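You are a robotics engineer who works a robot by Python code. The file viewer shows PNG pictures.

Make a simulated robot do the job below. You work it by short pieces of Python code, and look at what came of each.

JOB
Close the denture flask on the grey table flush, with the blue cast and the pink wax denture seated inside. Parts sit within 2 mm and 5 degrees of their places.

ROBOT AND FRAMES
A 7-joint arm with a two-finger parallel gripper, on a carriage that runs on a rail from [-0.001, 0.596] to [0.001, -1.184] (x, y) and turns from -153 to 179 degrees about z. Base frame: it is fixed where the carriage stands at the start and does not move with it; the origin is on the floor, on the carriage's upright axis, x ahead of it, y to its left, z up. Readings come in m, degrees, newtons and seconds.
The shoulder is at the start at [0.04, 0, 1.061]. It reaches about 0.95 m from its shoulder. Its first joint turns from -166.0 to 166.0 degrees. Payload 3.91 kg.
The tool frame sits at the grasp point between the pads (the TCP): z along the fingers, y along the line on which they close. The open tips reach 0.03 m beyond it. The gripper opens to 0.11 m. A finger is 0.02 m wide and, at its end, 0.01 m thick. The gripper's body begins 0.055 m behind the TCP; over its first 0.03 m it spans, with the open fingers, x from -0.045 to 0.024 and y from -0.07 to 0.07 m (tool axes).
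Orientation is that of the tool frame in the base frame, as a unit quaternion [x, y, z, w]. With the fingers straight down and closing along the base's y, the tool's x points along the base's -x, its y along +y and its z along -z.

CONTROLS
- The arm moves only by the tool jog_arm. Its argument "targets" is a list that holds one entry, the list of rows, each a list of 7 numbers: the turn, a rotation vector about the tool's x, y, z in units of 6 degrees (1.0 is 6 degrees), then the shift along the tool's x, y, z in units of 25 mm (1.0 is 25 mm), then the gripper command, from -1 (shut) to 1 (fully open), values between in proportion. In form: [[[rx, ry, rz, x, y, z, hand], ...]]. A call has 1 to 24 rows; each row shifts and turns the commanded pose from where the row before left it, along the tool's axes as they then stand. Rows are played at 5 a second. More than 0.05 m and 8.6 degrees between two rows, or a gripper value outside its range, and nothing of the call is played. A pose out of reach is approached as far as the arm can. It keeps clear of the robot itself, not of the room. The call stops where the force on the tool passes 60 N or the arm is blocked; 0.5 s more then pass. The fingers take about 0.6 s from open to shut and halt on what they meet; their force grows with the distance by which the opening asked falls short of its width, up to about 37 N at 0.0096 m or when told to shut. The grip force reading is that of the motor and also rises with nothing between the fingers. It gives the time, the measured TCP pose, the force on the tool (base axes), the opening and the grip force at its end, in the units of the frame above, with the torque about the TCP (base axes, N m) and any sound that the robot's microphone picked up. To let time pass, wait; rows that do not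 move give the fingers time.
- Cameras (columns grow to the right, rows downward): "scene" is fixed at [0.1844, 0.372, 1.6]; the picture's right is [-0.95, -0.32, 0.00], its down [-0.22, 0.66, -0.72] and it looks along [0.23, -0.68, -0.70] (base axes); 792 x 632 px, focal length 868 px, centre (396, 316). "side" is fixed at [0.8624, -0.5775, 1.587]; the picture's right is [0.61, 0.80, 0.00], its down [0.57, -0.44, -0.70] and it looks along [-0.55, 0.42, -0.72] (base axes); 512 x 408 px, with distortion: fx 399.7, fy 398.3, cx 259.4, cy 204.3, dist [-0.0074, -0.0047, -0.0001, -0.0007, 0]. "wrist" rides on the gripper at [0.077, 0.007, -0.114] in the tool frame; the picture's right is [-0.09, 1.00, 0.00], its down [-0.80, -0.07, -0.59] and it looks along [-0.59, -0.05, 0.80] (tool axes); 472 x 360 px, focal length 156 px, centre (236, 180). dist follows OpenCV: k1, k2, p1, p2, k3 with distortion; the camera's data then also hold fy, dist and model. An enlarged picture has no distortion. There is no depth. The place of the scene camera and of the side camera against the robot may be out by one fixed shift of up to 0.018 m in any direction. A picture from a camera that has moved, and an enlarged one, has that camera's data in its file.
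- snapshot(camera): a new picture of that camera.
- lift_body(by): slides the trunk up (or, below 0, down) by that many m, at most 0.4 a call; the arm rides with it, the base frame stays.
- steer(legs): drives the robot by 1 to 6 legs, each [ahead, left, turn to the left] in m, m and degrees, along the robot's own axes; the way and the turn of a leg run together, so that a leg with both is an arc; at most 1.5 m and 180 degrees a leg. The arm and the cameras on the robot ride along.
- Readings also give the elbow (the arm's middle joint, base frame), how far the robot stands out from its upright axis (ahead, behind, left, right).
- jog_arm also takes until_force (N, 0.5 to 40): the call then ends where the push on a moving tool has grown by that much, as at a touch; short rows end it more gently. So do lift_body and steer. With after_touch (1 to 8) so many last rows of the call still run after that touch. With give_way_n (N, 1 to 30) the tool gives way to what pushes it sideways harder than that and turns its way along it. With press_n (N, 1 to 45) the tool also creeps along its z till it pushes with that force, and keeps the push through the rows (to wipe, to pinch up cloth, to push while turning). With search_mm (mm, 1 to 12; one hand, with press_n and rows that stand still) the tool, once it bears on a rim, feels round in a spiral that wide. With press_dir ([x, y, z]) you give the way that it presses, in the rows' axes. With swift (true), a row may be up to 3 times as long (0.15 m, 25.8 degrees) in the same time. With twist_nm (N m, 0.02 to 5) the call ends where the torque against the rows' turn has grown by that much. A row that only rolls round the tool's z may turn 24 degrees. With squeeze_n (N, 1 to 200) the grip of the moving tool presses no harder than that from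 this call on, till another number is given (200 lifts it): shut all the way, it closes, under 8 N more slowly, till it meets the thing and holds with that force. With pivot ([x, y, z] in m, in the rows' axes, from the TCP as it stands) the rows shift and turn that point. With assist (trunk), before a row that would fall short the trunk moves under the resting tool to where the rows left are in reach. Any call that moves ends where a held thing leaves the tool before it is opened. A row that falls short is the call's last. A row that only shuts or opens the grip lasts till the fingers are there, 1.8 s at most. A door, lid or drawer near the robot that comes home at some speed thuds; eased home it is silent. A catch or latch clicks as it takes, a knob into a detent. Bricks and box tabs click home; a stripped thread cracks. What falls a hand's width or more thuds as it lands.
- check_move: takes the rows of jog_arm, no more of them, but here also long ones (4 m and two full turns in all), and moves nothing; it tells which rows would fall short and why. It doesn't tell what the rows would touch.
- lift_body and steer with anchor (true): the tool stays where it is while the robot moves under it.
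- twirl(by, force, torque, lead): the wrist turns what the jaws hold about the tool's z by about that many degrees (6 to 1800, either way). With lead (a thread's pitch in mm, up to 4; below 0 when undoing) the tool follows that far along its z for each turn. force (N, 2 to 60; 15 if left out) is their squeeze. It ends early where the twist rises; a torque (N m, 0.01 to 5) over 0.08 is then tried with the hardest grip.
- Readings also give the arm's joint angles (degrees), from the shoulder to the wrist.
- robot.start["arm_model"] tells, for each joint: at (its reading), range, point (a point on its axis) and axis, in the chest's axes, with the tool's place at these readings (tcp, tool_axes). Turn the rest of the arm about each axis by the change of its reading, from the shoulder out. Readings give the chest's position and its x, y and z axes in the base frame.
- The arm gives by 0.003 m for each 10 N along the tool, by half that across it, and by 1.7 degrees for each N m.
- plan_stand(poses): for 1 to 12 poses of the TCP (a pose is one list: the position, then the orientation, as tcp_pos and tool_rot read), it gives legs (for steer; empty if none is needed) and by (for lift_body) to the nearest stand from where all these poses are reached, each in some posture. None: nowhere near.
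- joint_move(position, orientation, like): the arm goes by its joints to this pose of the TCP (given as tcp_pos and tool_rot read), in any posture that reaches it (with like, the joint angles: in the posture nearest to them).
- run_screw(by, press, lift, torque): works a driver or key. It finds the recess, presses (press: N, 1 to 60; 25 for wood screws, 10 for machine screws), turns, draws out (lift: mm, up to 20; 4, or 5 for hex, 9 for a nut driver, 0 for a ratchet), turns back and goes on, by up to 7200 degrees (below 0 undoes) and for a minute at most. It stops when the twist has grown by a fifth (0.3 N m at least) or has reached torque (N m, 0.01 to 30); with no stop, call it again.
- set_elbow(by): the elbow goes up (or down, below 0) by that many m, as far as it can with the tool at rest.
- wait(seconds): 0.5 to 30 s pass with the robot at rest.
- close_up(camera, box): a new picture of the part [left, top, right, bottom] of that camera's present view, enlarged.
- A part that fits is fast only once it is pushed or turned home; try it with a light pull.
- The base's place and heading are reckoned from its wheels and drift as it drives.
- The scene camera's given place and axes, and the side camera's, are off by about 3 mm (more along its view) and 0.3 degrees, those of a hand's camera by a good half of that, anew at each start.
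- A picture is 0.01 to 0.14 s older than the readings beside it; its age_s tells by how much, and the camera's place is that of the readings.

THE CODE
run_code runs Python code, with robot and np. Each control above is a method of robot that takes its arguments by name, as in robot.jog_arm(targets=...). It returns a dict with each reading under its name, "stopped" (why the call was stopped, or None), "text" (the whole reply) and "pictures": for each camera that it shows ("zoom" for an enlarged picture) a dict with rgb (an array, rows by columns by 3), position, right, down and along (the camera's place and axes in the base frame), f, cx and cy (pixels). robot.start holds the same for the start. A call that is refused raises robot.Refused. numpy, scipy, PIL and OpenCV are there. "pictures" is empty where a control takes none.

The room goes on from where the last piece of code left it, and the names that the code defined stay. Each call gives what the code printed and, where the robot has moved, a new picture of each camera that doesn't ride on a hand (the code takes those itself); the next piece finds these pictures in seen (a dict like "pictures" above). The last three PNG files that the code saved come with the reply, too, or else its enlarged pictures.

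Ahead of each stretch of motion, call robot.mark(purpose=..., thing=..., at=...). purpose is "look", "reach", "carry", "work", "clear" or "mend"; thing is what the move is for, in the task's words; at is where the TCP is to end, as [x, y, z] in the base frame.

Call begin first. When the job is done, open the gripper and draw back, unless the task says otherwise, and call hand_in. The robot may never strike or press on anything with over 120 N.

Request:
begin()

```text
The code runs in /workdir/runs/start0.
t: 0.0
tcp_pos: [0.1911, -0.3541, 1.1377]
tool_rot: [0.0, 1.0, 0.0, 0.0]
ft_force: [-0.4, 0.1, -0.3]
torque: [-0.03, -0.02, 0.0]
grip_width: 0.1102
grip_force: 0.0
joint angles: [63.8, -0.4, -3.2, 112.2, 0.0, 68.2, -67.0]
elbow: [0.0548, -0.0302, 1.4427]
trunk travel left (down, up): [-0.506, 0.084]
robot x, y, heading: [0.0012, -0.0013, 0.1]
stands out: [0.241, 0.209, 0.806, 1.394]
chest position: [-0.0007, 0.0004, 1.0612]
chest axes: [[1.0, 0.0, 0.0], [0.0, 1.0, 0.0], [0.0, 0.0, 1.0]]
at 0 s; pictures: scene, side
```

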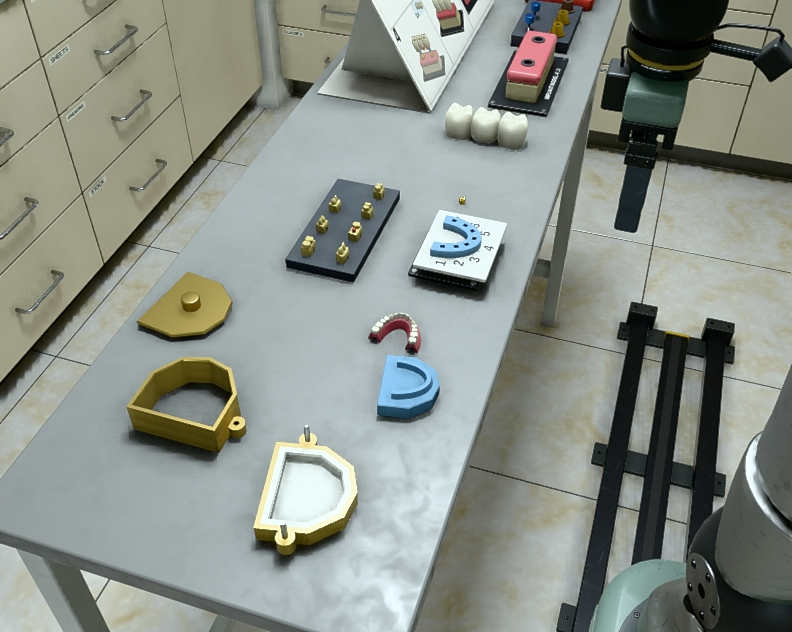

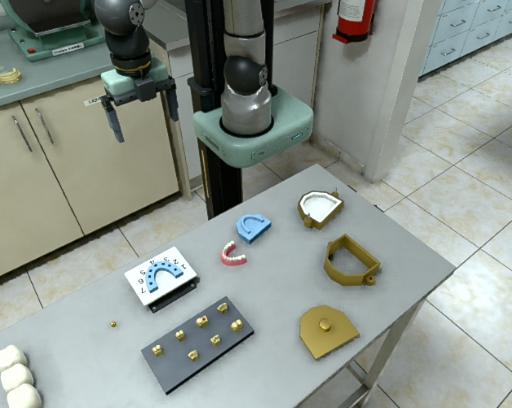

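```python
import numpy as np, cv2, json
from PIL import Image
print(robot.start.keys())
for k,v in robot.start.items():
    if k!='pictures': print(k, v)
for c,p in robot.start['pictures'].items():
    print(c,{k:v for k,v in p.items() if k!='rgb'})
r=robot.close_up(camera='scene',box=[230,410,390,570])
print(r['text'])
z=r['pictures']['zoom']; print({k:v for k,v in z.items() if k!='rgb'}, z['rgb'].shape)
Z={}
Z['sc_base']=z
Z['sc_cast']=robot.close_up(camera='scene',box=[340,300,472,432])['pictures']['zoom']
Z['sc_ring']=robot.close_up(camera='scene',box=[115,330,260,475])['pictures']['zoom']
```

```text
dict_keys(['stopped', 'text', 't', 'tcp_pos', 'tool_rot', 'ft_force', 'torque', 'grip_width', 'grip_force', 'joint angles', 'elbow', 'trunk travel left (down, up)', 'robot x, y, heading', 'stands out', 'chest position', 'chest axes', 'pictures', 'arm_model'])
stopped None
text t: 0.0
tcp_pos: [0.1911, -0.3541, 1.1377]
tool_rot: [0.0, 1.0, 0.0, 0.0]
ft_force: [-0.4, 0.1, -0.3]
torque: [-0.03, -0.02, 0.0]
grip_width: 0.1102
grip_force: 0.0
joint angles: [63.8, -0.4, -3.2, 112.2, 0.0, 68.2, -67.0]
elbow: [0.0548, -0.0302, 1.4427]
trunk travel left (down, up): [-0.506, 0.084]
robot x, y, heading: [0.0012, -0.0013, 0.1]
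stands out: [0.241, 0.209, 0.806, 1.394]
chest position: [-0.0007, 0.0004, 1.0612]
chest axes: [[1.0, 0.0, 0.0], [0.0, 1.0, 0.0], [0.0, 0.0, 1.0]]
t 0.0
tcp_pos [0.1911, -0.3541, 1.1377]
tool_rot [0.0, 1.0, 0.0, 0.0]
ft_force [-0.4, 0.1, -0.3]
torque [-0.03, -0.02, 0.0]
grip_width 0.1102
grip_force 0.0
joint angles [63.8, -0.4, -3.2, 112.2, 0.0, 68.2, -67.0]
elbow [0.0548, -0.0302, 1.4427]
trunk travel left (down, up) [-0.506, 0.084]
robot x, y, heading [0.0012, -0.0013, 0.1]
stands out [0.241, 0.209, 0.806, 1.394]
chest position [-0.0007, 0.0004, 1.0612]
chest axes [[1.0, 0.0, 0.0], [0.0, 1.0, 0.0], [0.0, 0.0, 1.0]]
arm_model {'at': [63.8, -0.36, -3.19, 112.2, -0.03, 68.16, -66.98], 'range': [[-164.0, 164.0], [-84.0, 118.0], [-147.0, 147.0], [2.0, 147.0], [-164.0, 164.0], [-115.0, 115.0], [-172.0, 172.0]], 'point': [[0.04, 0.0, -0.16], [0.04, 0.0, 0.0], [0.0397, 0.0006, 0.114], [0.0537, -0.0327, 0.3802], [0.101, -0.144, 0.3725], [0.1899, -0.3532, 0.2814], [0.1899, -0.3532, 0.2114]], 'axis': [[0.0, 0.0, -1.0], [0.8973, 0.4415, 0.0], [-0.0028, 0.0056, 1.0], [0.9204, 0.3909, 0.0004], [0.363, -0.8543, -0.372], [0.9204, 0.3911, -0.0001], [-0.0001, -0.0001, -1.0]], 'slides': [False, False, False, False, False, False, False], 'tcp': [0.1899, -0.3532, 0.0764], 'tool_axes': [[-1.0, -0.0001, 0.0001], [-0.0001, 1.0, -0.0001], [-0.0001, -0.0001, -1.0]]}
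scene {'position': array([0.1844, 0.372 , 1.6   ]), 'right': array([-0.9491, -0.315 ,  0.    ]), 'down': array([-0.2193,  0.6607, -0.7179]), 'along': array([ 0.2261, -0.6814, -0.6961]), 'f': 868.2, 'cx': 396.0, 'cy': 316.0, 'age_s': 0.047}
wrist {'position': array([ 0.1129, -0.348 ,  1.2515]), 'right': array([ 0.0865,  0.9962, -0.001 ]), 'down': array([ 0.8013, -0.0691,  0.5942]), 'along': array([ 0.5919, -0.0523, -0.8043]), 'f': 156.5, 'cx': 236.0, 'cy': 180.0, 'age_s': 0.056}
side {'position': array([ 0.8624, -0.5775,  1.587 ]), 'right': array([0.6064, 0.7951, 0.    ]), 'down': array([ 0.5712, -0.4357, -0.6957]), 'along': array([-0.5531,  0.4219, -0.7184]), 'f': 399.7, 'cx': 259.4, 'cy': 204.3, 'fy': 398.3, 'dist': array([-0.0074, -0.0047, -0.0001, -0.0007,  0.    ]), 'model': 'radial', 'age_s': 0.038}
3.95 times; it has an f, cx and cy of its own
{'position': array([0.1844, 0.372 , 1.6   ]), 'right': array([-0.9491, -0.315 ,  0.    ]), 'down': array([-0.2193,  0.6607, -0.7179]), 'along': array([ 0.2261, -0.6814, -0.6961]), 'f': 3429.4, 'cx': 735.7, 'cy': -371.3, 'age_s': 0.047} (632, 792, 3)
at 0 s; pictures: 002_zoom.png, 003_zoom.png, 004_zoom.png
```

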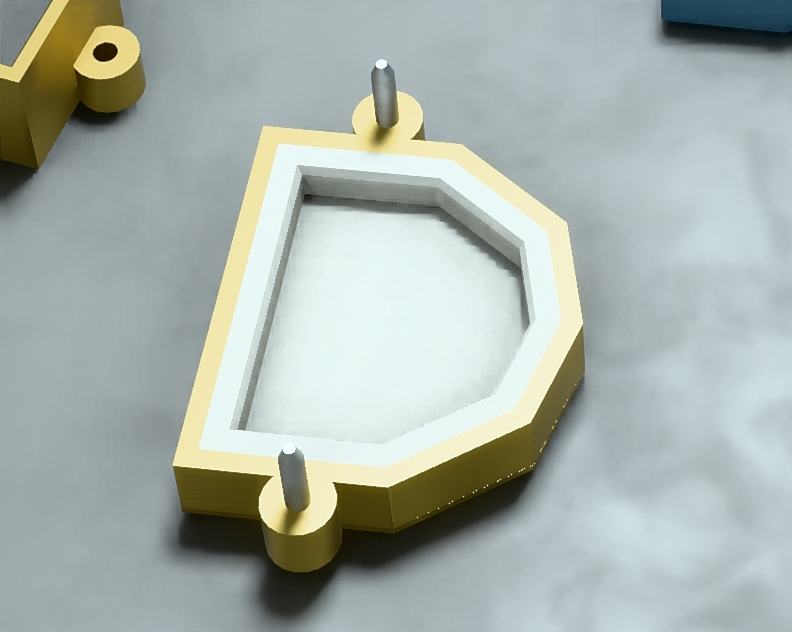

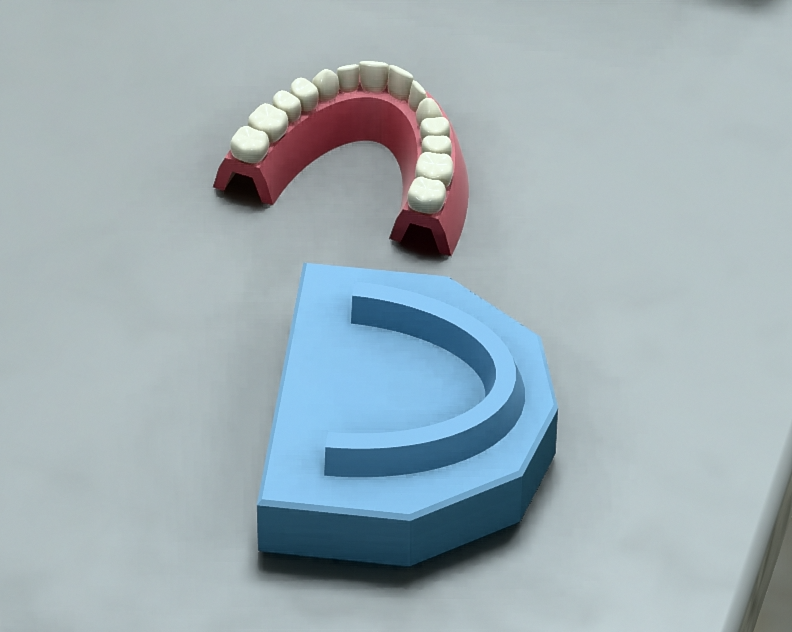

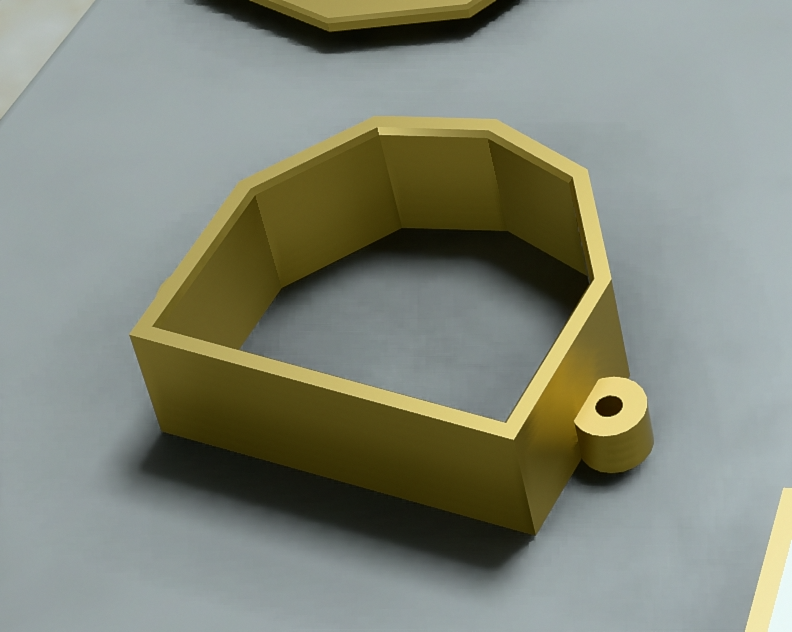

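```python
Z['sc_lid']=robot.close_up(camera='scene',box=[120,252,252,358])['pictures']['zoom']
Z['sd_base']=robot.close_up(camera='side',box=[277,175,363,243])['pictures']['zoom']
Z['sd_cast']=robot.close_up(camera='side',box=[203,205,289,273])['pictures']['zoom']
print(Z['sd_base']['rgb'].shape,{k:v for k,v in Z['sd_base'].items() if k!='rgb'})
```

```text
(410, 512, 3) {'position': array([ 0.8624, -0.5775,  1.587 ]), 'right': array([0.6064, 0.7951, 0.    ]), 'down': array([ 0.5712, -0.4357, -0.6957]), 'along': array([-0.5531,  0.4219, -0.7184]), 'f': 2375.5, 'cx': -104.6, 'cy': 176.5, 'age_s': 0.038}
at 0 s; pictures: 005_zoom.png, 006_zoom.png, 007_zoom.png
```

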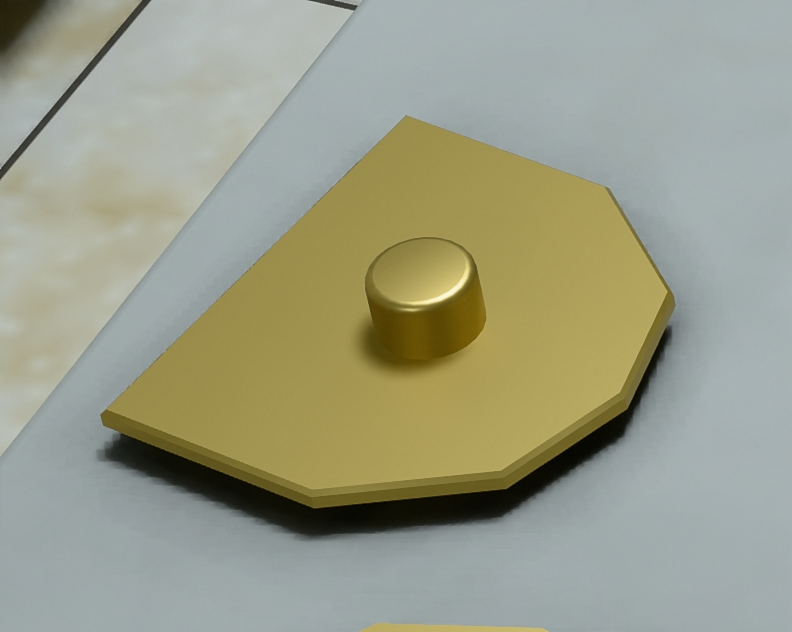

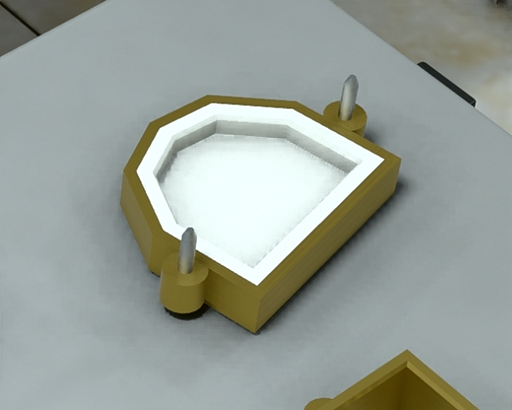

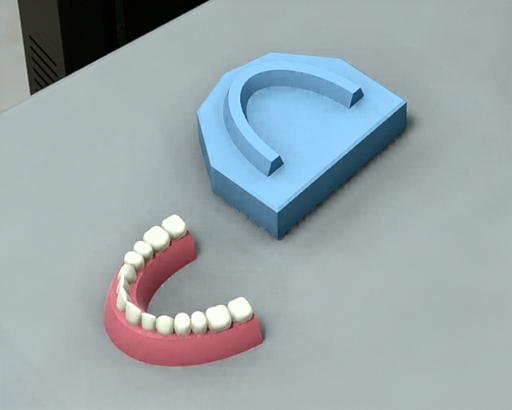

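```python
Z['sd_ring']=robot.close_up(camera='side',box=[309,226,395,294])['pictures']['zoom']
Z['sd_lid']=robot.close_up(camera='side',box=[286,298,372,366])['pictures']['zoom']
Image.fromarray(Z['sd_ring']['rgb']).save('a.png')
Image.fromarray(Z['sd_lid']['rgb']).save('b.png')
Image.fromarray(robot.start['pictures']['wrist']['rgb']).resize((944,720)).save('c.png')
```

```text
at 0 s; pictures: a.png, b.png, c.png
```

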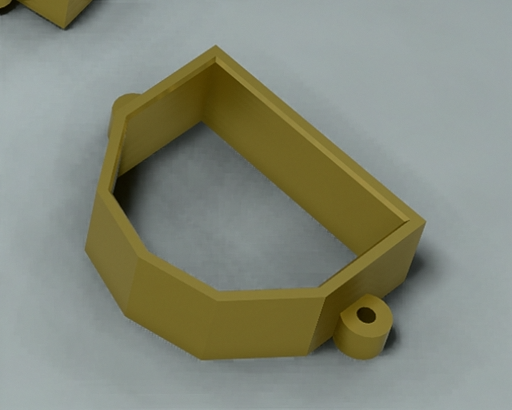

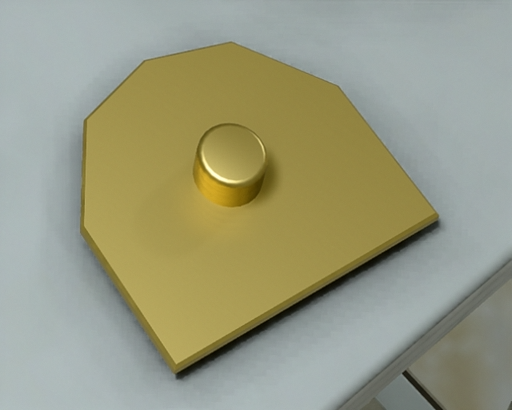

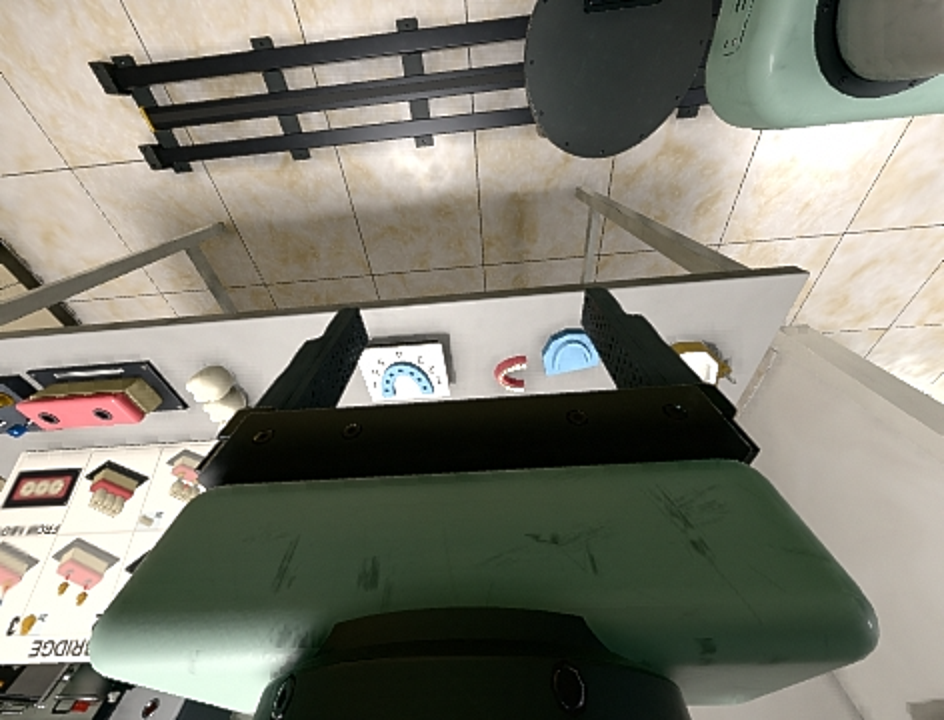

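```python
from scipy.spatial.transform import Rotation as Rot
from scipy.optimize import least_squares
np.set_printoptions(precision=4,suppress=True,linewidth=160)
def axes(c):
    M=np.array([c['right'],c['down'],c['along']],float)
    U,_,Vt=np.linalg.svd(M); return U@Vt
def ray(c,uv):
    d=np.array([(uv[0]-c['cx'])/c['f'],(uv[1]-c['cy'])/c.get('fy',c['f']),1.0])@axes(c)
    return np.array(c['position'],float),d/np.linalg.norm(d)
def proj(c,P):
    q=(np.atleast_2d(P)-np.array(c['position']))@axes(c).T
    return np.stack([c['cx']+c['f']*q[:,0]/q[:,2],c['cy']+c.get('fy',c['f'])*q[:,1]/q[:,2]],1)
def tri(obs):
    A=np.zeros((3,3));b=np.zeros(3);rs=[ray(c,uv) for c,uv in obs]
    for o,d in rs:
        M=np.eye(3)-np.outer(d,d);A+=M;b+=M@o
    P=np.linalg.solve(A,b)
    return P,[round(1000*np.linalg.norm(np.cross(P-o,d)),2) for o,d in rs]
def onz(c,uv,z):
    o,d=ray(c,uv);return o+d*(z-o[2])/d[2]
pairs={
'bA':('base',(263,126),(258,287)),'bG':('base',(173,465),(401,159)),'bF':('base',(389,487),(297,101)),'bE':('base',(531,422),(208,95)),'bD':('base',(584,323),(151,122)),'bC':('base',(568,222),(123,172)),
'pin-':('base',(381,63),(190,230)),'pin+':('base',(290,448),(352,77)),
'bGbot':('base',(183,513),(395,192)),
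'cA':('cast',(304,263),(278,211)),'cG':('cast',(258,504),(407,102)),'cGbot':('cast',(259,551),(405,131)),
'ridge-':('cast',(352,296),(272,163)),
'rA':('ring',(130,334),(425,222)),'rG':('ring',(515,438),(216,45)),'rB':('ring',(246,181),(326,297)),'rC':('ring',(375,116),(217,301)),'rD':('ring',(497,119),(138,259)),'rE':('ring',(587,169),(98,189)),
'lA':('lid',(406,115),(176,363)),'lG':('lid',(105,410),(436,213)),'lknob':('lid',(421,270),(232,152)),
}
for k,(o,a,b) in pairs.items():
    print(k,*tri([(Z['sc_'+o],a),(Z['sd_'+o],b)]))
Z['sc_grip']=robot.close_up(camera='scene',box=[570,120,702,240])['pictures']['zoom']
Z['sd_grip']=robot.close_up(camera='side',box=[92,66,192,146])['pictures']['zoom']
Z['wr0']=robot.close_up(camera='wrist',box=[236,152,314,212])['pictures']['zoom']
```

```text
bA [ 0.4673 -0.1006  0.9028] [np.float64(0.47), np.float64(0.47)]
bG [ 0.449  -0.0046  0.8992] [np.float64(0.52), np.float64(0.52)]
bF [ 0.3988 -0.0148  0.8994] [np.float64(0.8), np.float64(0.8)]
bE [ 0.3736 -0.0417  0.8993] [np.float64(0.81), np.float64(0.81)]
bD [ 0.3713 -0.0716  0.8996] [np.float64(0.93), np.float64(0.93)]
bC [ 0.3855 -0.099   0.8988] [np.float64(0.79), np.float64(0.79)]
pin- [ 0.4404 -0.1148  0.9216] [np.float64(0.5), np.float64(0.5)]
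pin+ [ 0.4172 -0.0051  0.9214] [np.float64(0.56), np.float64(0.56)]
bGbot [ 0.4488 -0.004   0.8793] [np.float64(0.75), np.float64(0.75)]
cA [ 0.404  -0.2555  0.8947] [np.float64(0.54), np.float64(0.54)]
cG [ 0.3903 -0.1834  0.8944] [np.float64(0.71), np.float64(0.71)]
cGbot [ 0.3905 -0.1839  0.8776] [np.float64(0.61), np.float64(0.61)]
ridge- [ 0.388  -0.2455  0.8996] [np.float64(0.33), np.float64(0.33)]
rA [ 0.6282 -0.0862  0.9132] [np.float64(0.41), np.float64(0.41)]
rG [ 0.5281 -0.0863  0.9136] [np.float64(0.74), np.float64(0.74)]
rB [ 0.6277 -0.1372  0.9132] [np.float64(1.44), np.float64(1.44)]
rC [ 0.6074 -0.167   0.9133] [np.float64(0.46), np.float64(0.46)]
rD [ 0.5786 -0.176   0.9128] [np.float64(0.7), np.float64(0.7)]
rE [ 0.5494 -0.1669  0.9138] [np.float64(0.75), np.float64(0.75)]
lA [ 0.6877 -0.3194  0.8874] [np.float64(0.55), np.float64(0.55)]
lG [ 0.7021 -0.2223  0.8871] [np.float64(0.58), np.float64(0.58)]
lknob [ 0.6528 -0.2651  0.9013] [np.float64(0.57), np.float64(0.57)]
at 0 s; pictures: 010_zoom.png, 011_zoom.png, 012_zoom.png
```

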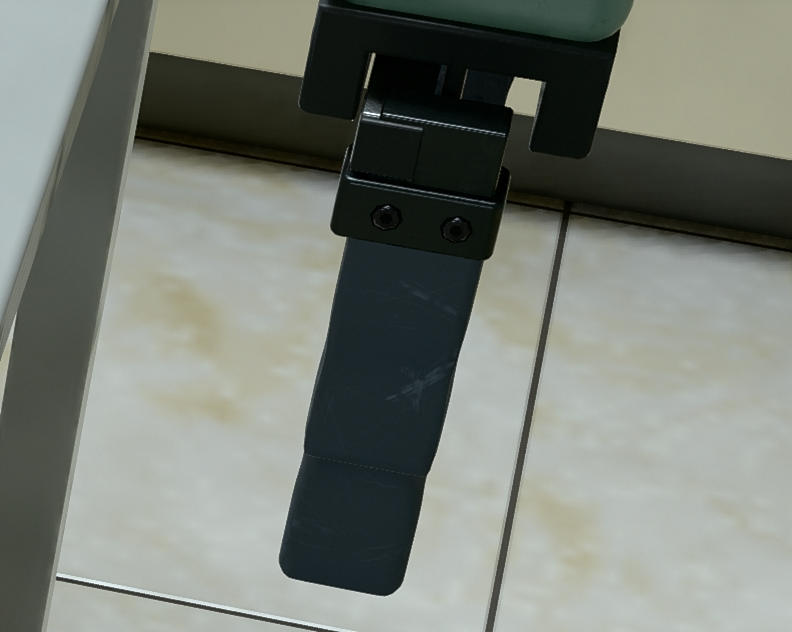

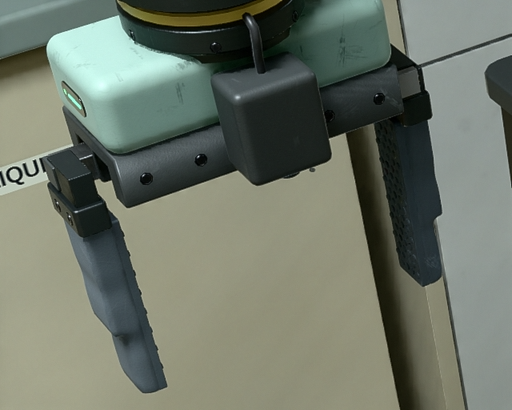

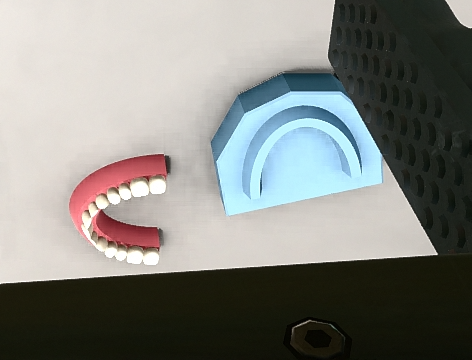

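```python
def zoom(cam,P,k=6,full=None):
    c=full if full is not None else robot.start['pictures'][cam]
    H,W=c['rgb'].shape[:2]
    u,v=proj(c,P)[0]
    w,h=W/k,H/k
    l=min(max(u-w/2,0),W-w);t=min(max(v-h/2,0),H-h)
    return robot.close_up(camera=cam,box=[int(round(l)),int(round(t)),int(round(l+w)),int(round(t+h))])['pictures']['zoom']
Z['sc_base6']=zoom('scene',[0.42,-0.058,0.897],5)
Z['sc_cast6']=zoom('scene',[0.368,-0.225,0.89],8)
Z['sc_dent6']=zoom('scene',[0.395,-0.297,0.885],10)
print([ (k,Z[k]['f']) for k in Z])
```

```text
[('sc_base', 3429.4), ('sc_cast', 4156.9), ('sc_ring', 3784.2), ('sc_lid', 5176.5), ('sd_base', 2375.5), ('sd_cast', 2380.0), ('sd_ring', 2371.0), ('sd_lid', 2371.0), ('sc_grip', 4572.5), ('sd_grip', 2033.5), ('wr0', 938.8), ('sc_base6', 4320.5), ('sc_cast6', 6945.6), ('sc_dent6', 8704.0)]
at 0 s; pictures: 013_zoom.png, 014_zoom.png, 015_zoom.png
```

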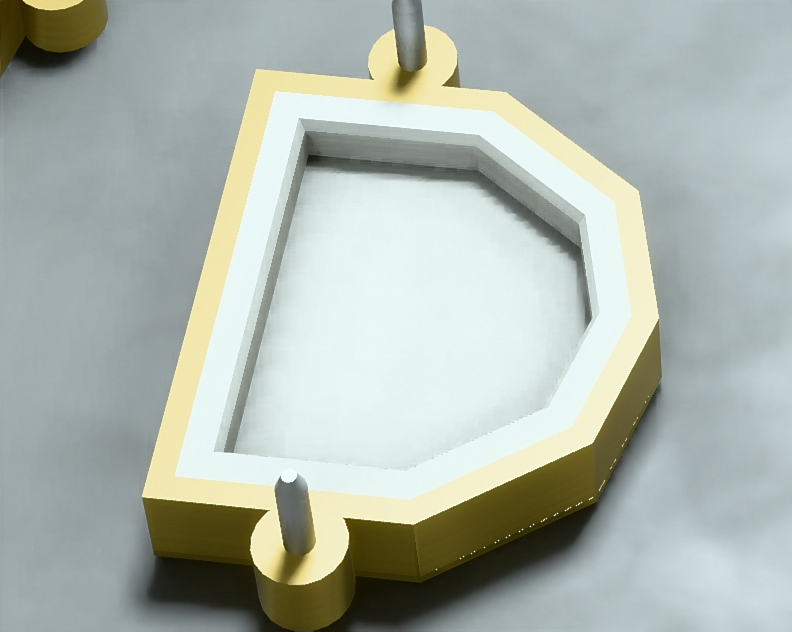

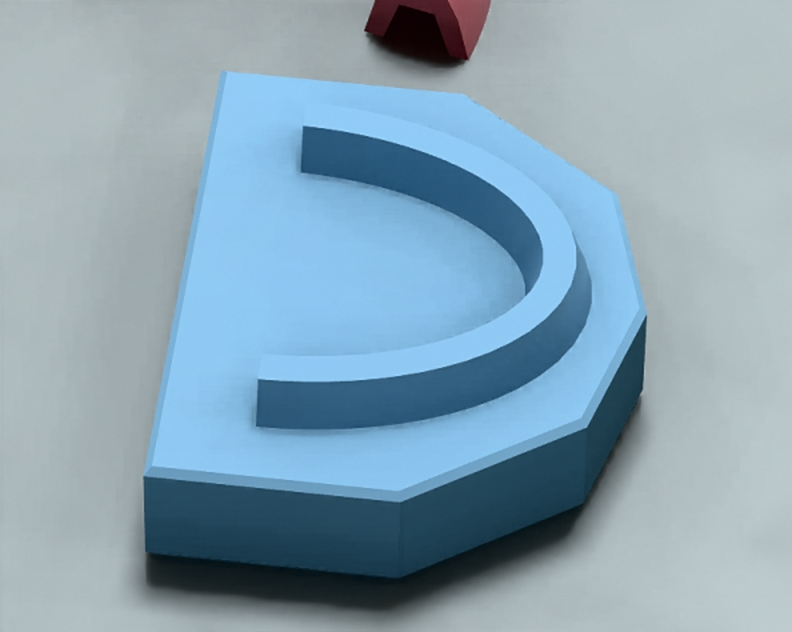

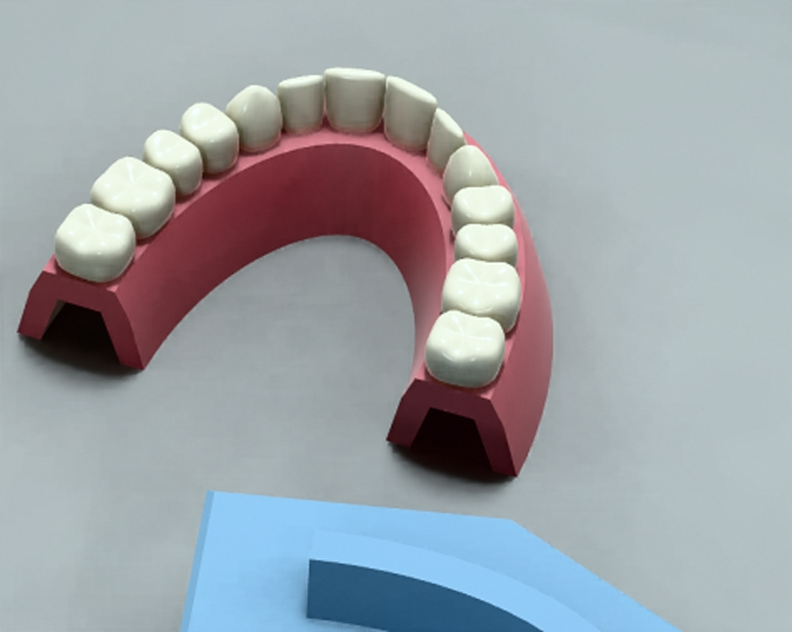

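```python
def hept(w,s,c,d,L): return np.array([[0,w],[s,w],[c,d],[L,0],[c,-d],[s,-w],[0,-w]],float)
def inset(P,t):
    n=len(P);out=[]
    for i in range(n):
        a,b,c=P[i-1],P[i],P[(i+1)%n]
        e1=(b-a)/np.linalg.norm(b-a);e2=(c-b)/np.linalg.norm(c-b)
        n1=np.array([e1[1],-e1[0]]);n2=np.array([e2[1],-e2[0]])
        out.append(b+t*(n1+n2)/(1+n1@n2))
    return np.array(out)
def place(Pmm,x,y,yaw,z0):
    Pmm=np.atleast_2d(Pmm);a=np.radians(yaw);c,s=np.cos(a),np.sin(a)
    return np.stack([x+c*Pmm[:,0]-s*Pmm[:,1],y+s*Pmm[:,0]+c*Pmm[:,1],z0+Pmm[:,2]],1)/1000
def corr(c,d):
    c2=dict(c);M=axes(c)@Rot.from_rotvec(np.radians(d[3:6])).as_matrix().T
    c2['right'],c2['down'],c2['along']=M;c2['position']=np.array(c['position'])+np.array(d[:3])/1000
    return c2
P0=dict(zt=877.3,bx=458,by=-53,byaw=191.5,cx=397,cy=-219.5,cyaw=191,rx=578,ry=-86.3,ryaw=270,lx=695,ly=-271,lyaw=171.6,
 w=50,s=51,c=81,d=29,L=90,bh=22,rh=36,wall=4,cw=37,cs=36,cc=57,cd=22,cL=64,ch=16,pu=12,pcl=2.5,pch=2,pchz=2,pd=9,pinu=30,pinv=56,pinh=22,lh=10,lch=1)
I='ABCDEFG'
def pt(p,name):
    o,loop,i=name
    H=hept(p['w'],p['s'],p['c'],p['d'],p['L']);C=hept(p['cw'],p['cs'],p['cc'],p['cd'],p['cL'])
    if loop=='pin': q=[p['pinu'],i*p['pinv'],p['bh']+p['pinh']]
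    else:
        i=I.index(i)
        if o=='b':
            q={'top':lambda:[*H[i],p['bh']],'bot':lambda:[*H[i],0],'in':lambda:[*inset(H,p['wall'])[i],p['bh']],
               'p0':lambda:[*(inset(C,-p['pcl'])[i]+[p['pu'],0]),p['bh']],'p1':lambda:[*(inset(C,-p['pcl']+p['pch'])[i]+[p['pu'],0]),p['bh']-p['pchz']],'p2':lambda:[*(inset(C,-p['pcl']+p['pch'])[i]+[p['pu'],0]),p['bh']-p['pd']]}[loop]()
        if o=='c': q=[*C[i],p['ch'] if loop=='top' else 0]
        if o=='r': q=[*H[i],p['rh'] if loop=='top' else 0]
        if o=='l': q=[*inset(H,p['lch'])[i],p['lh']]
    return place(q,p[o+'x'],p[o+'y'],p[o+'yaw'],p['zt'])[0]
obs=[]
def add(img,o,loop,d):
    for i,uv in d.items(): obs.append((img,(o,loop,i),uv))
add('sc_base6','b','top',dict(A=(256,69),B=(505,92),C=(639,190),D=(659,318),E=(594,443),F=(414,524),G=(142,497)))
add('sc_base6','b','in',dict(A=(275,92),B=(495,112),C=(613,201),D=(631,317),E=(574,426),F=(409,499),G=(175,475)))
add('sc_base6','b','p0',dict(A=(299,118),B=(480,135),C=(584,214),D=(599,315),G=(214,451)))
add('sc_base6','b','p1',dict(A=(307,132),B=(477,148)))
add('sc_base6','b','p2',dict(A=(309,155),B=(477,171)))
add('sc_base6','b','bot',dict(G=(154,556),F=(418,582),D=(661,379)))
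add('sc_base','b','pin',{1:(381.5,64),-1:(289.5,448.5)})
add('sd_base','b','pin',{1:(190,230),-1:(352,77)})
add('sd_base','b','top',dict(G=(401,159),F=(297,101),E=(208,95),D=(151,122),C=(123,172)))
add('sd_base','b','in',dict(A=(257,286),G=(384,159),F=(292,110),E=(212,104)))
add('sd_base','b','bot',dict(A=(255,333)))
add('sd_base','b','p0',dict(A=(253,268),G=(362,161)))
add('sc_cast6','c','top',dict(G=(144,476),F=(402,502),E=(586,427),D=(647,314),A=(220,72)))
add('sc_cast6','c','bot',dict(G=(146,552),F=(401,577),E=(584,502),D=(644,391)))
add('sd_cast','c','top',dict(A=(278,212),G=(407,103)))
add('sd_cast','c','bot',dict(A=(279,239),G=(405,131)))
add('sc_ring','r','top',dict(A=(130,334),G=(515,438),B=(246,181),C=(375,116),D=(497,119),E=(587,169),F=(611,279)))
add('sc_ring','r','bot',dict(A=(162,431),G=(535,535)))
add('sd_ring','r','top',dict(A=(425,222),G=(216,45),B=(326,297),C=(217,301),D=(138,259),E=(98,189)))
add('sd_ring','r','bot',dict(B=(308,355),C=(202,359),D=(125,316),E=(85,247)))
add('sc_lid','l','top',dict(A=(406,115),G=(106,409),F=(315,489),E=(502,470),D=(621,393),C=(668,291),B=(606,186)))
add('sd_lid','l','top',dict(A=(176,363),G=(436,213),F=(339,85),E=(232,42),D=(146,61),C=(87,120)))
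keys=list(P0)
def res(x):
    p=dict(zip(keys,x));dc={'sc':x[-12:-6],'sd':x[-6:]}
    cams={k:corr(Z[k],dc[k[:2]]) for k in set(o[0] for o in obs)}
    r=[ (proj(cams[img],pt(p,n))[0]-np.array(uv)) for img,n,uv in obs]
    pri=np.r_[x[-12:]/np.array([3,3,3,.3,.3,.3]*2)]
    return np.r_[np.ravel(r),pri]
s=least_squares(res,np.r_[[P0[k] for k in keys],np.zeros(12)],loss='soft_l1')
P1=dict(zip(keys,s.x));DC={'sc':s.x[-12:-6],'sd':s.x[-6:]}
print({k:round(float(v),2) for k,v in P1.items()});print(DC)
r=res(s.x)[:-12].reshape(-1,2);print(np.sqrt((r**2).mean()))
for o,e in zip(obs,r):
    if np.linalg.norm(e)>1.8: print(o,e)
```

```text
{'zt': 878.92, 'bx': 460.39, 'by': -53.74, 'byaw': 191.87, 'cx': 398.7, 'cy': -219.97, 'cyaw': 190.98, 'rx': 579.18, 'ry': -85.98, 'ryaw': 270.19, 'lx': 696.91, 'ly': -271.13, 'lyaw': 171.9, 'w': 49.99, 's': 51.24, 'c': 81.37, 'd': 29.1, 'L': 89.76, 'bh': 20.76, 'rh': 35.14, 'wall': 5.08, 'cw': 36.89, 'cs': 34.29, 'cc': 57.04, 'cd': 20.94, 'cL': 63.2, 'ch': 15.64, 'pu': 13.07, 'pcl': 1.91, 'pch': 1.75, 'pchz': 1.83, 'pd': 9.42, 'pinu': 31.22, 'pinv': 56.05, 'pinh': 22.09, 'lh': 9.29, 'lch': 0.92}
{'sc': array([ 0.2932,  0.2132, -0.3597, -0.0399, -0.0766,  0.0527]), 'sd': array([-0.2921, -0.2126,  0.3594,  0.0123, -0.0646,  0.0214])}
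0.9644230216131646
('sc_base6', ('b', 'top', 'E'), (594, 443)) [-2.2493 -0.2221]
('sc_base6', ('b', 'in', 'D'), (631, 317)) [ 0.3224 -1.9004]
('sc_base6', ('b', 'in', 'E'), (574, 426)) [-2.6018  0.227 ]
('sc_base6', ('b', 'p0', 'D'), (599, 315)) [ 0.512 -2.96 ]
('sc_base6', ('b', 'bot', 'F'), (418, 582)) [3.0372 1.4747]
('sd_base', ('b', 'bot', 'A'), (255, 333)) [-0.5486  1.7544]
('sd_cast', ('c', 'bot', 'G'), (405, 131)) [ 0.8377 -2.1197]
('sc_ring', ('r', 'top', 'G'), (515, 438)) [-1.3129  1.6172]
('sc_ring', ('r', 'top', 'B'), (246, 181)) [-6.0411  0.3751]
('sc_ring', ('r', 'bot', 'A'), (162, 431)) [-0.4545 -2.2809]
('sc_ring', ('r', 'bot', 'G'), (535, 535)) [ 0.5093 -1.9651]
('sd_ring', ('r', 'top', 'A'), (425, 222)) [ 1.6532 -0.8577]
('sd_ring', ('r', 'top', 'D'), (138, 259)) [ 0.3645 -1.9826]
('sc_lid', ('l', 'top', 'F'), (315, 489)) [-1.8128  0.4566]
('sd_lid', ('l', 'top', 'F'), (339, 85)) [-1.7308  0.6683]
at 0 s; pictures: none, as the robot has not moved
```

```python
def toolT(r): return np.array(r['tcp_pos'],float),Rot.from_quat(r['tool_rot']).as_matrix()
def finger_edges(r,tip=0.03):
    p,R=toolT(r);g=r['grip_width']/2;E=[]
    for sgn in (1,-1):
        q=np.array([[x,sgn*y,z] for z in (tip,-0.03) for x,y in ((-.01,g),(.01,g),(.01,g+.01),(-.01,g+.01))])
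        W=q@R.T+p
        for a,b in ((0,1),(1,2),(2,3),(3,0),(0,4),(1,5),(2,6),(3,7)):E.append((W[a],W[b]))
    return E
def draw(c,E,col=(255,0,0),sc=1,img=None):
    im=cv2.resize(c['rgb'],None,fx=sc,fy=sc,interpolation=cv2.INTER_CUBIC).copy() if img is None else img
    for a,b in E:
        q=proj(c,np.array([a,b]))*sc-0.5
        cv2.line(im,tuple(int(v) for v in np.round(q[0]*16)),tuple(int(v) for v in np.round(q[1]*16)),col,1,cv2.LINE_AA,4)
    return im
E=finger_edges(robot.start)
Image.fromarray(draw(corr(Z['sc_grip'],DC['sc']),E)).save('a.png')
Image.fromarray(draw(corr(Z['sd_grip'],DC['sd']),E,sc=2)).save('b.png')
Ec=[(pt(P1,('c',l,I[i])),pt(P1,('c',l,I[i-1]))) for l in('top','bot') for i in range(7)]
Image.fromarray(draw(Z['wr0'],Ec+E,sc=2)).save('c.png')
```

```text
at 0 s; pictures: a.png, b.png, c.png
```

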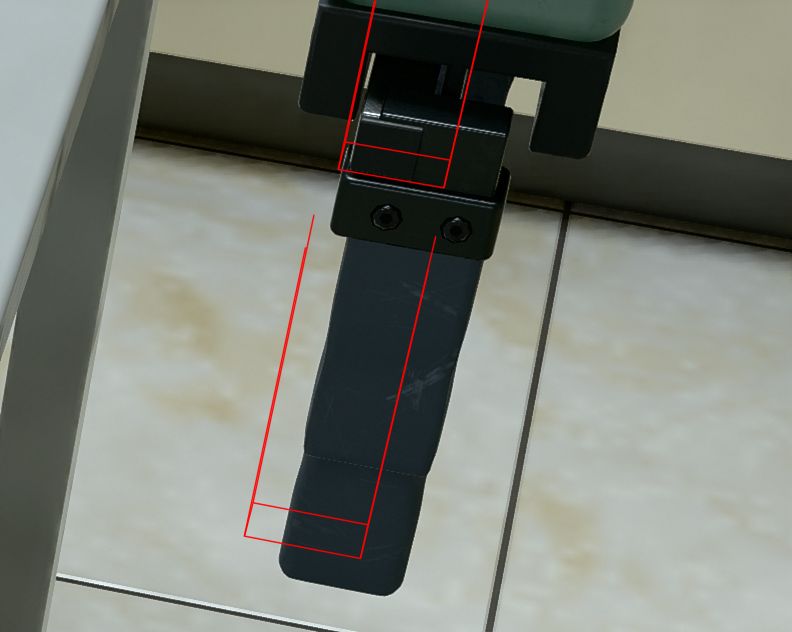

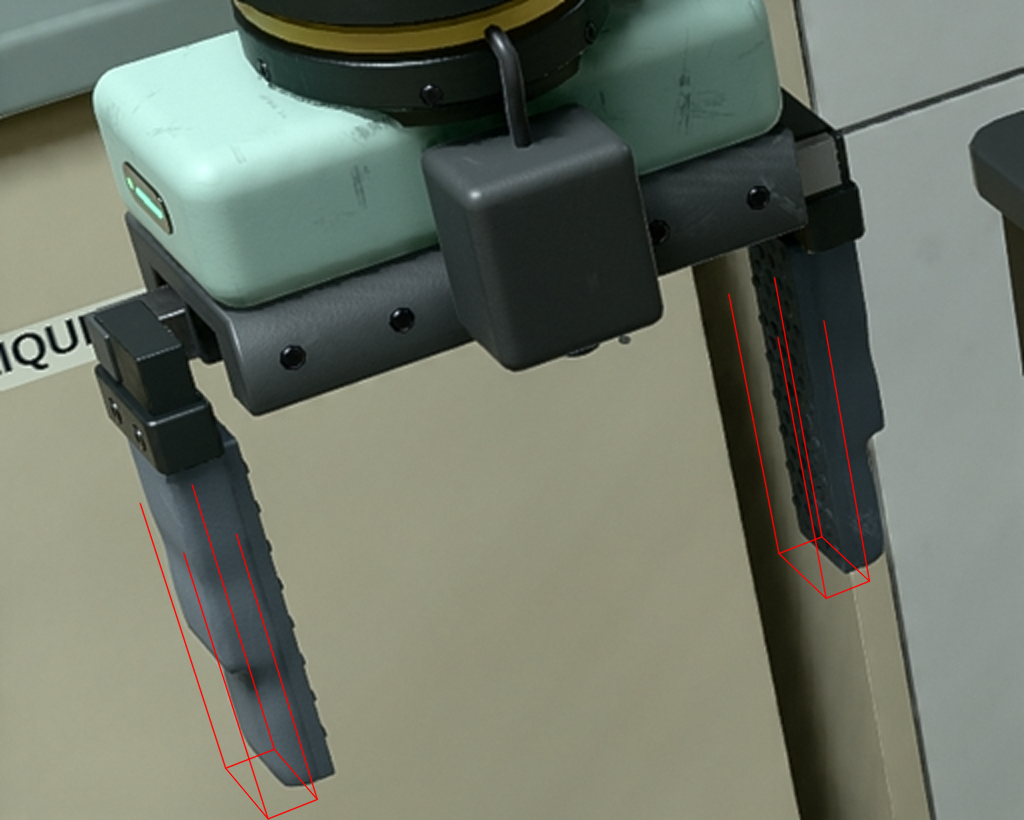

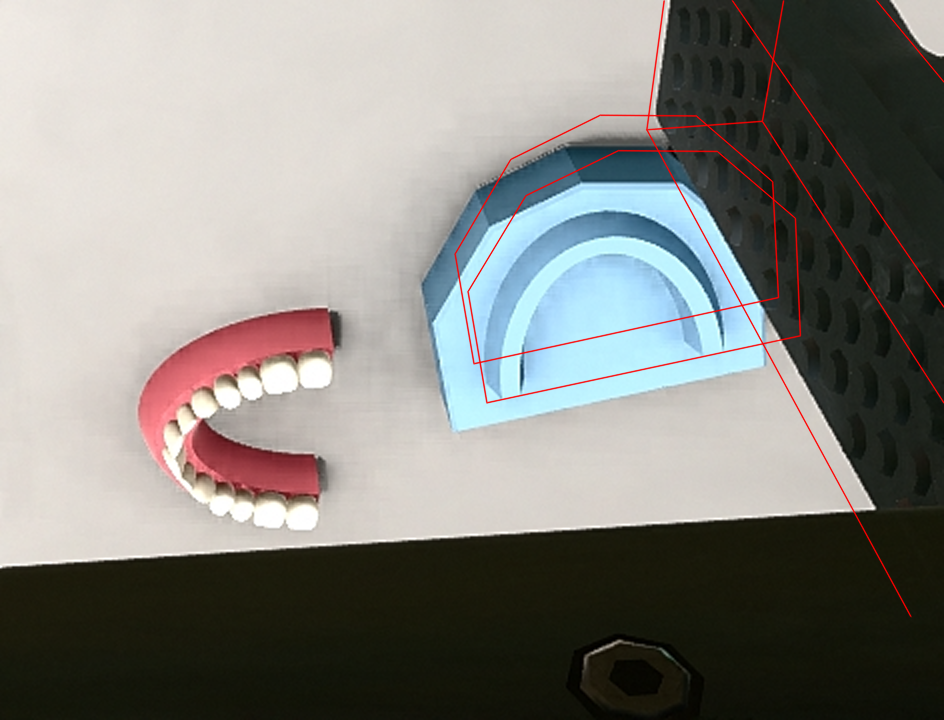

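```python
TOOL={'wr0':toolT(robot.start)}
def wcorr(c,T,d):
    # correction given in tool axes
    p,R=T; return corr(c,np.r_[R@d[:3],R@d[3:6]])
def getcam(k,cal):
    if k[:2]=='wr': return wcorr(Z[k],TOOL[k],cal['wr'])
    d=np.array(cal[k[:2]]).copy();d[:3]+=cal['sh'];return corr(Z[k],d)
add('wr0','c','top',{k:(v[0]/2,v[1]/2) for k,v in dict(A=(455,432),G=(765,366),B=(431,321),C=(488,225),D=(582,182)).items()})
add('wr0','c','bot',{k:(v[0]/2,v[1]/2) for k,v in dict(B=(422,281),C=(477,189),D=(566,146)).items()})
p_,R_=toolT(robot.start);g=0.0551
fobs=[('sc_grip',p_+R_@[0,g+.0095,.0295],(339,587),5),
('sd_grip',p_+R_@[-.0095,-g,.0295],(335/2,773/2),2),('sd_grip',p_+R_@[-.0095,g,.0295],(847/2,573/2),2),('sd_grip',p_+R_@[.0095,g,.0295],(801/2,535/2),2)]
def unpack(x):
    return dict(zip(keys,x)),{'sc':x[-21:-15],'sd':x[-15:-9],'wr':x[-9:-3],'sh':x[-3:]}
SIG=np.array([3,3,3,.3,.3,.3]*2+[1.5,1.5,1.5,.15,.15,.15]+[12,12,12])/np.r_[[1.5]*18,1,1,1]
def res2(x):
    p,cal=unpack(x)
    cams={k:getcam(k,cal) for k in set(o[0] for o in obs+fobs)}
    r=[(proj(cams[img],pt(p,n))[0]-np.array(uv)) for img,n,uv in obs]
    r+=[(proj(cams[img],P)[0]-np.array(uv))/s for img,P,uv,s in fobs]
    return np.r_[np.ravel(r),x[-21:]/SIG]
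s=least_squares(res2,np.r_[[P1[k] for k in keys],np.zeros(21)],loss='soft_l1')
P2,CAL=unpack(s.x)
print({k:round(float(v),2) for k,v in P2.items()});print(CAL)
print(res2(s.x)[-21-24:-21].reshape(-1,2))
cov=np.linalg.inv(s.jac.T@s.jac);print(dict(zip(keys[:13],np.round(np.sqrt(np.diag(cov))[:13],2))))
for k in ('sd_cast',):
    Image.fromarray(cv2.resize(Z[k]['rgb'][190:390,80:300],None,fx=4,fy=4,interpolation=cv2.INTER_CUBIC)).save('a.png')
    Image.fromarray(cv2.resize(Z[k]['rgb'][40:250,185:420],None,fx=4,fy=4,interpolation=cv2.INTER_CUBIC)).save('b.png')
```

```text
{'zt': 881.05, 'bx': 467.11, 'by': -61.73, 'byaw': 191.87, 'cx': 405.43, 'cy': -227.88, 'cyaw': 190.96, 'rx': 585.84, 'ry': -93.99, 'ryaw': 270.18, 'lx': 703.48, 'ly': -279.05, 'lyaw': 171.89, 'w': 49.96, 's': 51.21, 'c': 81.33, 'd': 29.09, 'L': 89.72, 'bh': 20.75, 'rh': 35.09, 'wall': 5.08, 'cw': 36.87, 'cs': 34.3, 'cc': 57.05, 'cd': 20.93, 'cL': 63.19, 'ch': 15.65, 'pu': 13.05, 'pcl': 1.9, 'pch': 1.76, 'pchz': 1.81, 'pd': 9.4, 'pinu': 31.2, 'pinv': 56.02, 'pinh': 22.08, 'lh': 9.25, 'lch': 0.92}
{'sc': array([ 0.5098, -0.0787, -0.1911, -0.0378, -0.0687,  0.0448]), 'sd': array([-0.3341, -0.1048,  0.2376,  0.0156, -0.0406,  0.0172]), 'wr': array([-0.5151,  0.094 ,  0.0897,  0.0121, -0.0157, -0.0106]), 'sh': array([ 6.7841, -7.8936,  1.6702])}
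[[-0.463  -0.9404]
 [-0.0151 -0.7969]
 [ 1.4584 -0.1585]
 [ 1.1032  0.6963]
 [-0.1944  0.1663]
 [-0.0016  0.6879]
 [-0.3842  0.2186]
 [-0.6375  0.0363]
 [-0.8809  0.0374]
 [ 1.5325 -0.1162]
 [-0.8311  0.4516]
 [-0.4894 -0.4969]]
{'zt': np.float64(1.06), 'bx': np.float64(1.2), 'by': np.float64(1.08), 'byaw': np.float64(0.12), 'cx': np.float64(0.98), 'cy': np.float64(0.8), 'cyaw': np.float64(0.15), 'rx': np.float64(1.41), 'ry': np.float64(1.23), 'ryaw': np.float64(0.15), 'lx': np.float64(1.6), 'ly': np.float64(1.22), 'lyaw': np.float64(0.15)}
at 0 s; pictures: a.png, b.png
```

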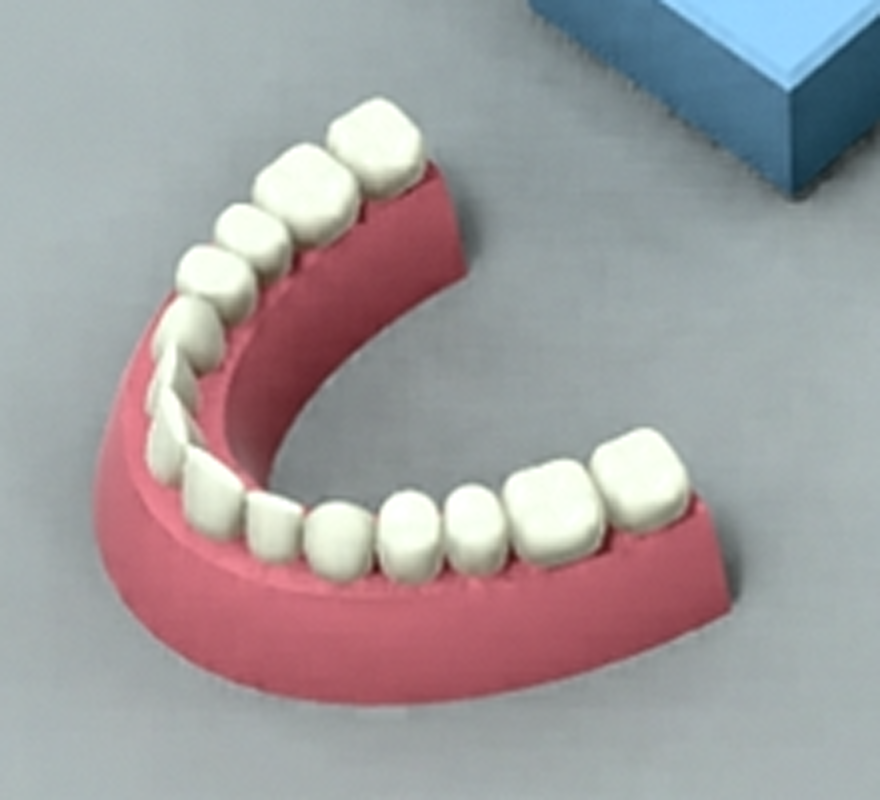

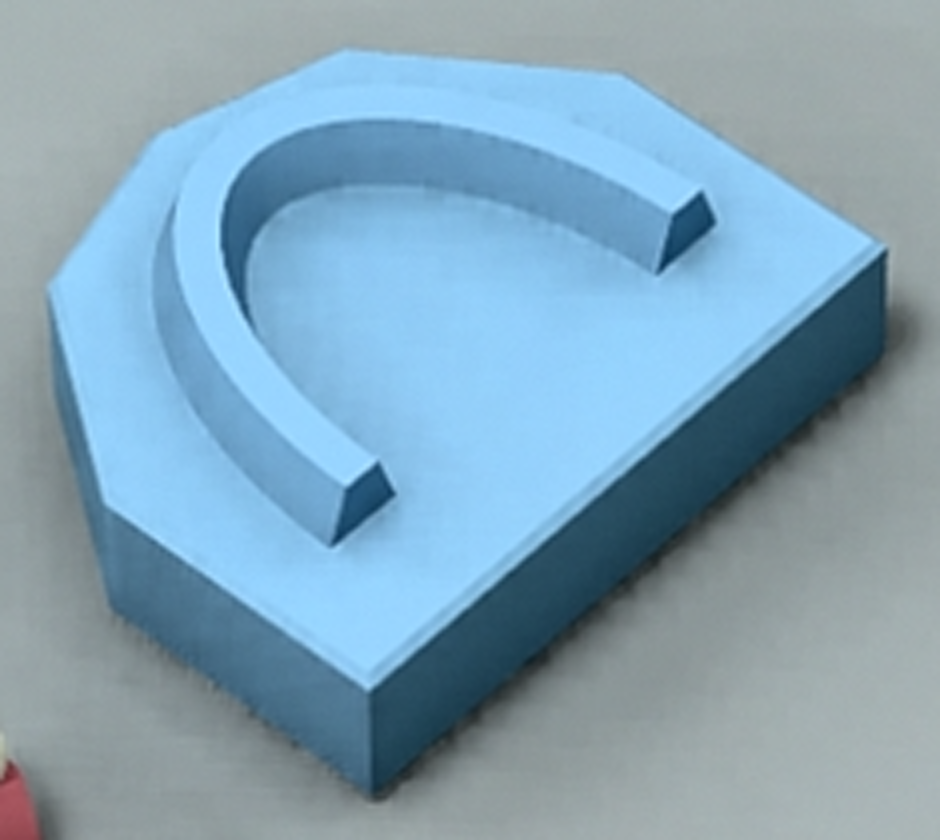

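```python
C=lambda k:getcam(k,CAL)
def local(P,x,y,yaw,z0):
    P=np.atleast_2d(P)*1000-[x,y,z0];a=np.radians(yaw);c,s=np.cos(a),np.sin(a)
    return np.stack([c*P[:,0]+s*P[:,1],-s*P[:,0]+c*P[:,1],P[:,2]],1)
cf=lambda P,p=None:local(P,P2['cx'],P2['cy'],P2['cyaw'],P2['zt'])
s4=lambda u,v:(185+u/4,40+v/4)
for n,a,b in [('A top in',(303,126),s4(380,458)),('A bot in',(301,172),s4(397,493)),('G top out',(258,379),s4(700,188)),('G bot out',(256,426),s4(717,223)),('G top in',(263,354),s4(670,216))]:
    P,e=tri([(C('sc_cast6'),a),(C('sd_cast'),b)]);print(n,cf(P),e)
zt=P2['zt']/1000
print('ridge top inner',cf([onz(C('sc_cast6'),uv,zt+.0235) for uv in [(303,126),(400,146),(480,183),(530,222),(543,258),(520,297),(450,336),(350,356),(263,354)]]))
print('ridge top outer',cf([onz(C('sc_cast6'),uv,zt+.0235) for uv in [(258,379),(350,381),(450,362),(530,323),(577,260)]]))
d4=lambda u,v:(80+u/4,190+v/4)
for n,a,b in [('+x bot out',(18,332),d4(732,607)),('-x bot in',(387,439),d4(468,272)),('+x top out',(43,271),d4(706,500)),('-x top in',(415,378),d4(440,170)),('molar+x',(95,228),d4(641,465)),('molar-x',(465,335),d4(374,133)),('m1+x',(132,181),d4(553,498)),('m1-x',(481,283),d4(304,183)),('inc',(354,73),d4(212,463))]:
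    P,e=tri([(C('sc_dent6'),a),(C('sd_cast'),b)]);print(n,P*1000,e)
for uv in [(18,332),(41,339),(120,363),(143,370),(387,439),(410,446),(494,470),(517,477),(340,235)]:
    print(uv,onz(C('sc_dent6'),uv,zt)*1000)
```

```text
A top in [[13.7725 20.4678 24.1228]] [np.float64(0.07), np.float64(0.07)]
A bot in [[13.7527 18.315  17.1479]] [np.float64(0.04), np.float64(0.04)]
G top out [[ 13.823  -25.2579  23.9551]] [np.float64(0.17), np.float64(0.17)]
G bot out [[ 13.7337 -27.5847  17.0634]] [np.float64(0.06), np.float64(0.06)]
G top in [[ 13.7969 -20.7333  23.756 ]] [np.float64(0.08), np.float64(0.08)]
ridge top inner [[ 13.6418  20.9992  23.5   ]
 [ 27.2472  19.0133  23.5   ]
 [ 38.8286  13.63    23.5   ]
 [ 46.3113   7.4191  23.5   ]
 [ 48.7303   1.1717  23.5   ]
 [ 46.4106  -6.1646  23.5   ]
 [ 37.9218 -14.2273  23.5   ]
 [ 25.1786 -19.4235  23.5   ]
 [ 13.6973 -20.5622  23.5   ]]
ridge top outer [[ 13.6227 -24.9728  23.5   ]
 [ 25.7198 -23.7516  23.5   ]
 [ 38.4409 -18.7586  23.5   ]
 [ 48.2225 -10.5773  23.5   ]
 [ 53.2956   1.4022  23.5   ]]
+x bot out [ 446.4953 -296.0747  880.2475] [np.float64(0.11), np.float64(0.11)]
-x bot in [ 400.5822 -293.2003  880.2748] [np.float64(0.09), np.float64(0.09)]
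+x top out [ 442.7712 -295.6758  891.9739] [np.float64(0.35), np.float64(0.35)]
-x top in [ 397.0355 -293.0506  891.7465] [np.float64(0.33), np.float64(0.33)]
molar+x [ 438.2518 -299.9498  896.1134] [np.float64(0.05), np.float64(0.05)]
molar-x [ 392.5611 -297.2618  896.0272] [np.float64(0.24), np.float64(0.24)]
m1+x [ 436.6312 -308.4128  896.3117] [np.float64(0.02), np.float64(0.02)]
m1-x [ 393.3988 -305.7499  895.9731] [np.float64(0.18), np.float64(0.18)]
inc [ 416.8755 -331.3486  898.8458] [np.float64(0.36), np.float64(0.36)]
(18, 332) [ 446.2852 -295.2552  881.0525]
(41, 339) [ 443.3751 -295.0259  881.0525]
(120, 363) [ 433.4177 -294.2477  881.0525]
(143, 370) [ 430.5284 -294.02    881.0525]
(387, 439) [ 400.4192 -292.4183  881.0525]
(410, 446) [ 397.5815 -292.1941  881.0525]
(494, 470) [ 387.3303 -291.6127  881.0525]
(517, 477) [ 384.5131 -291.3899  881.0525]
(340, 235) [ 415.8535 -322.1078  881.0525]
at 0 s; pictures: none, as the robot has not moved
```

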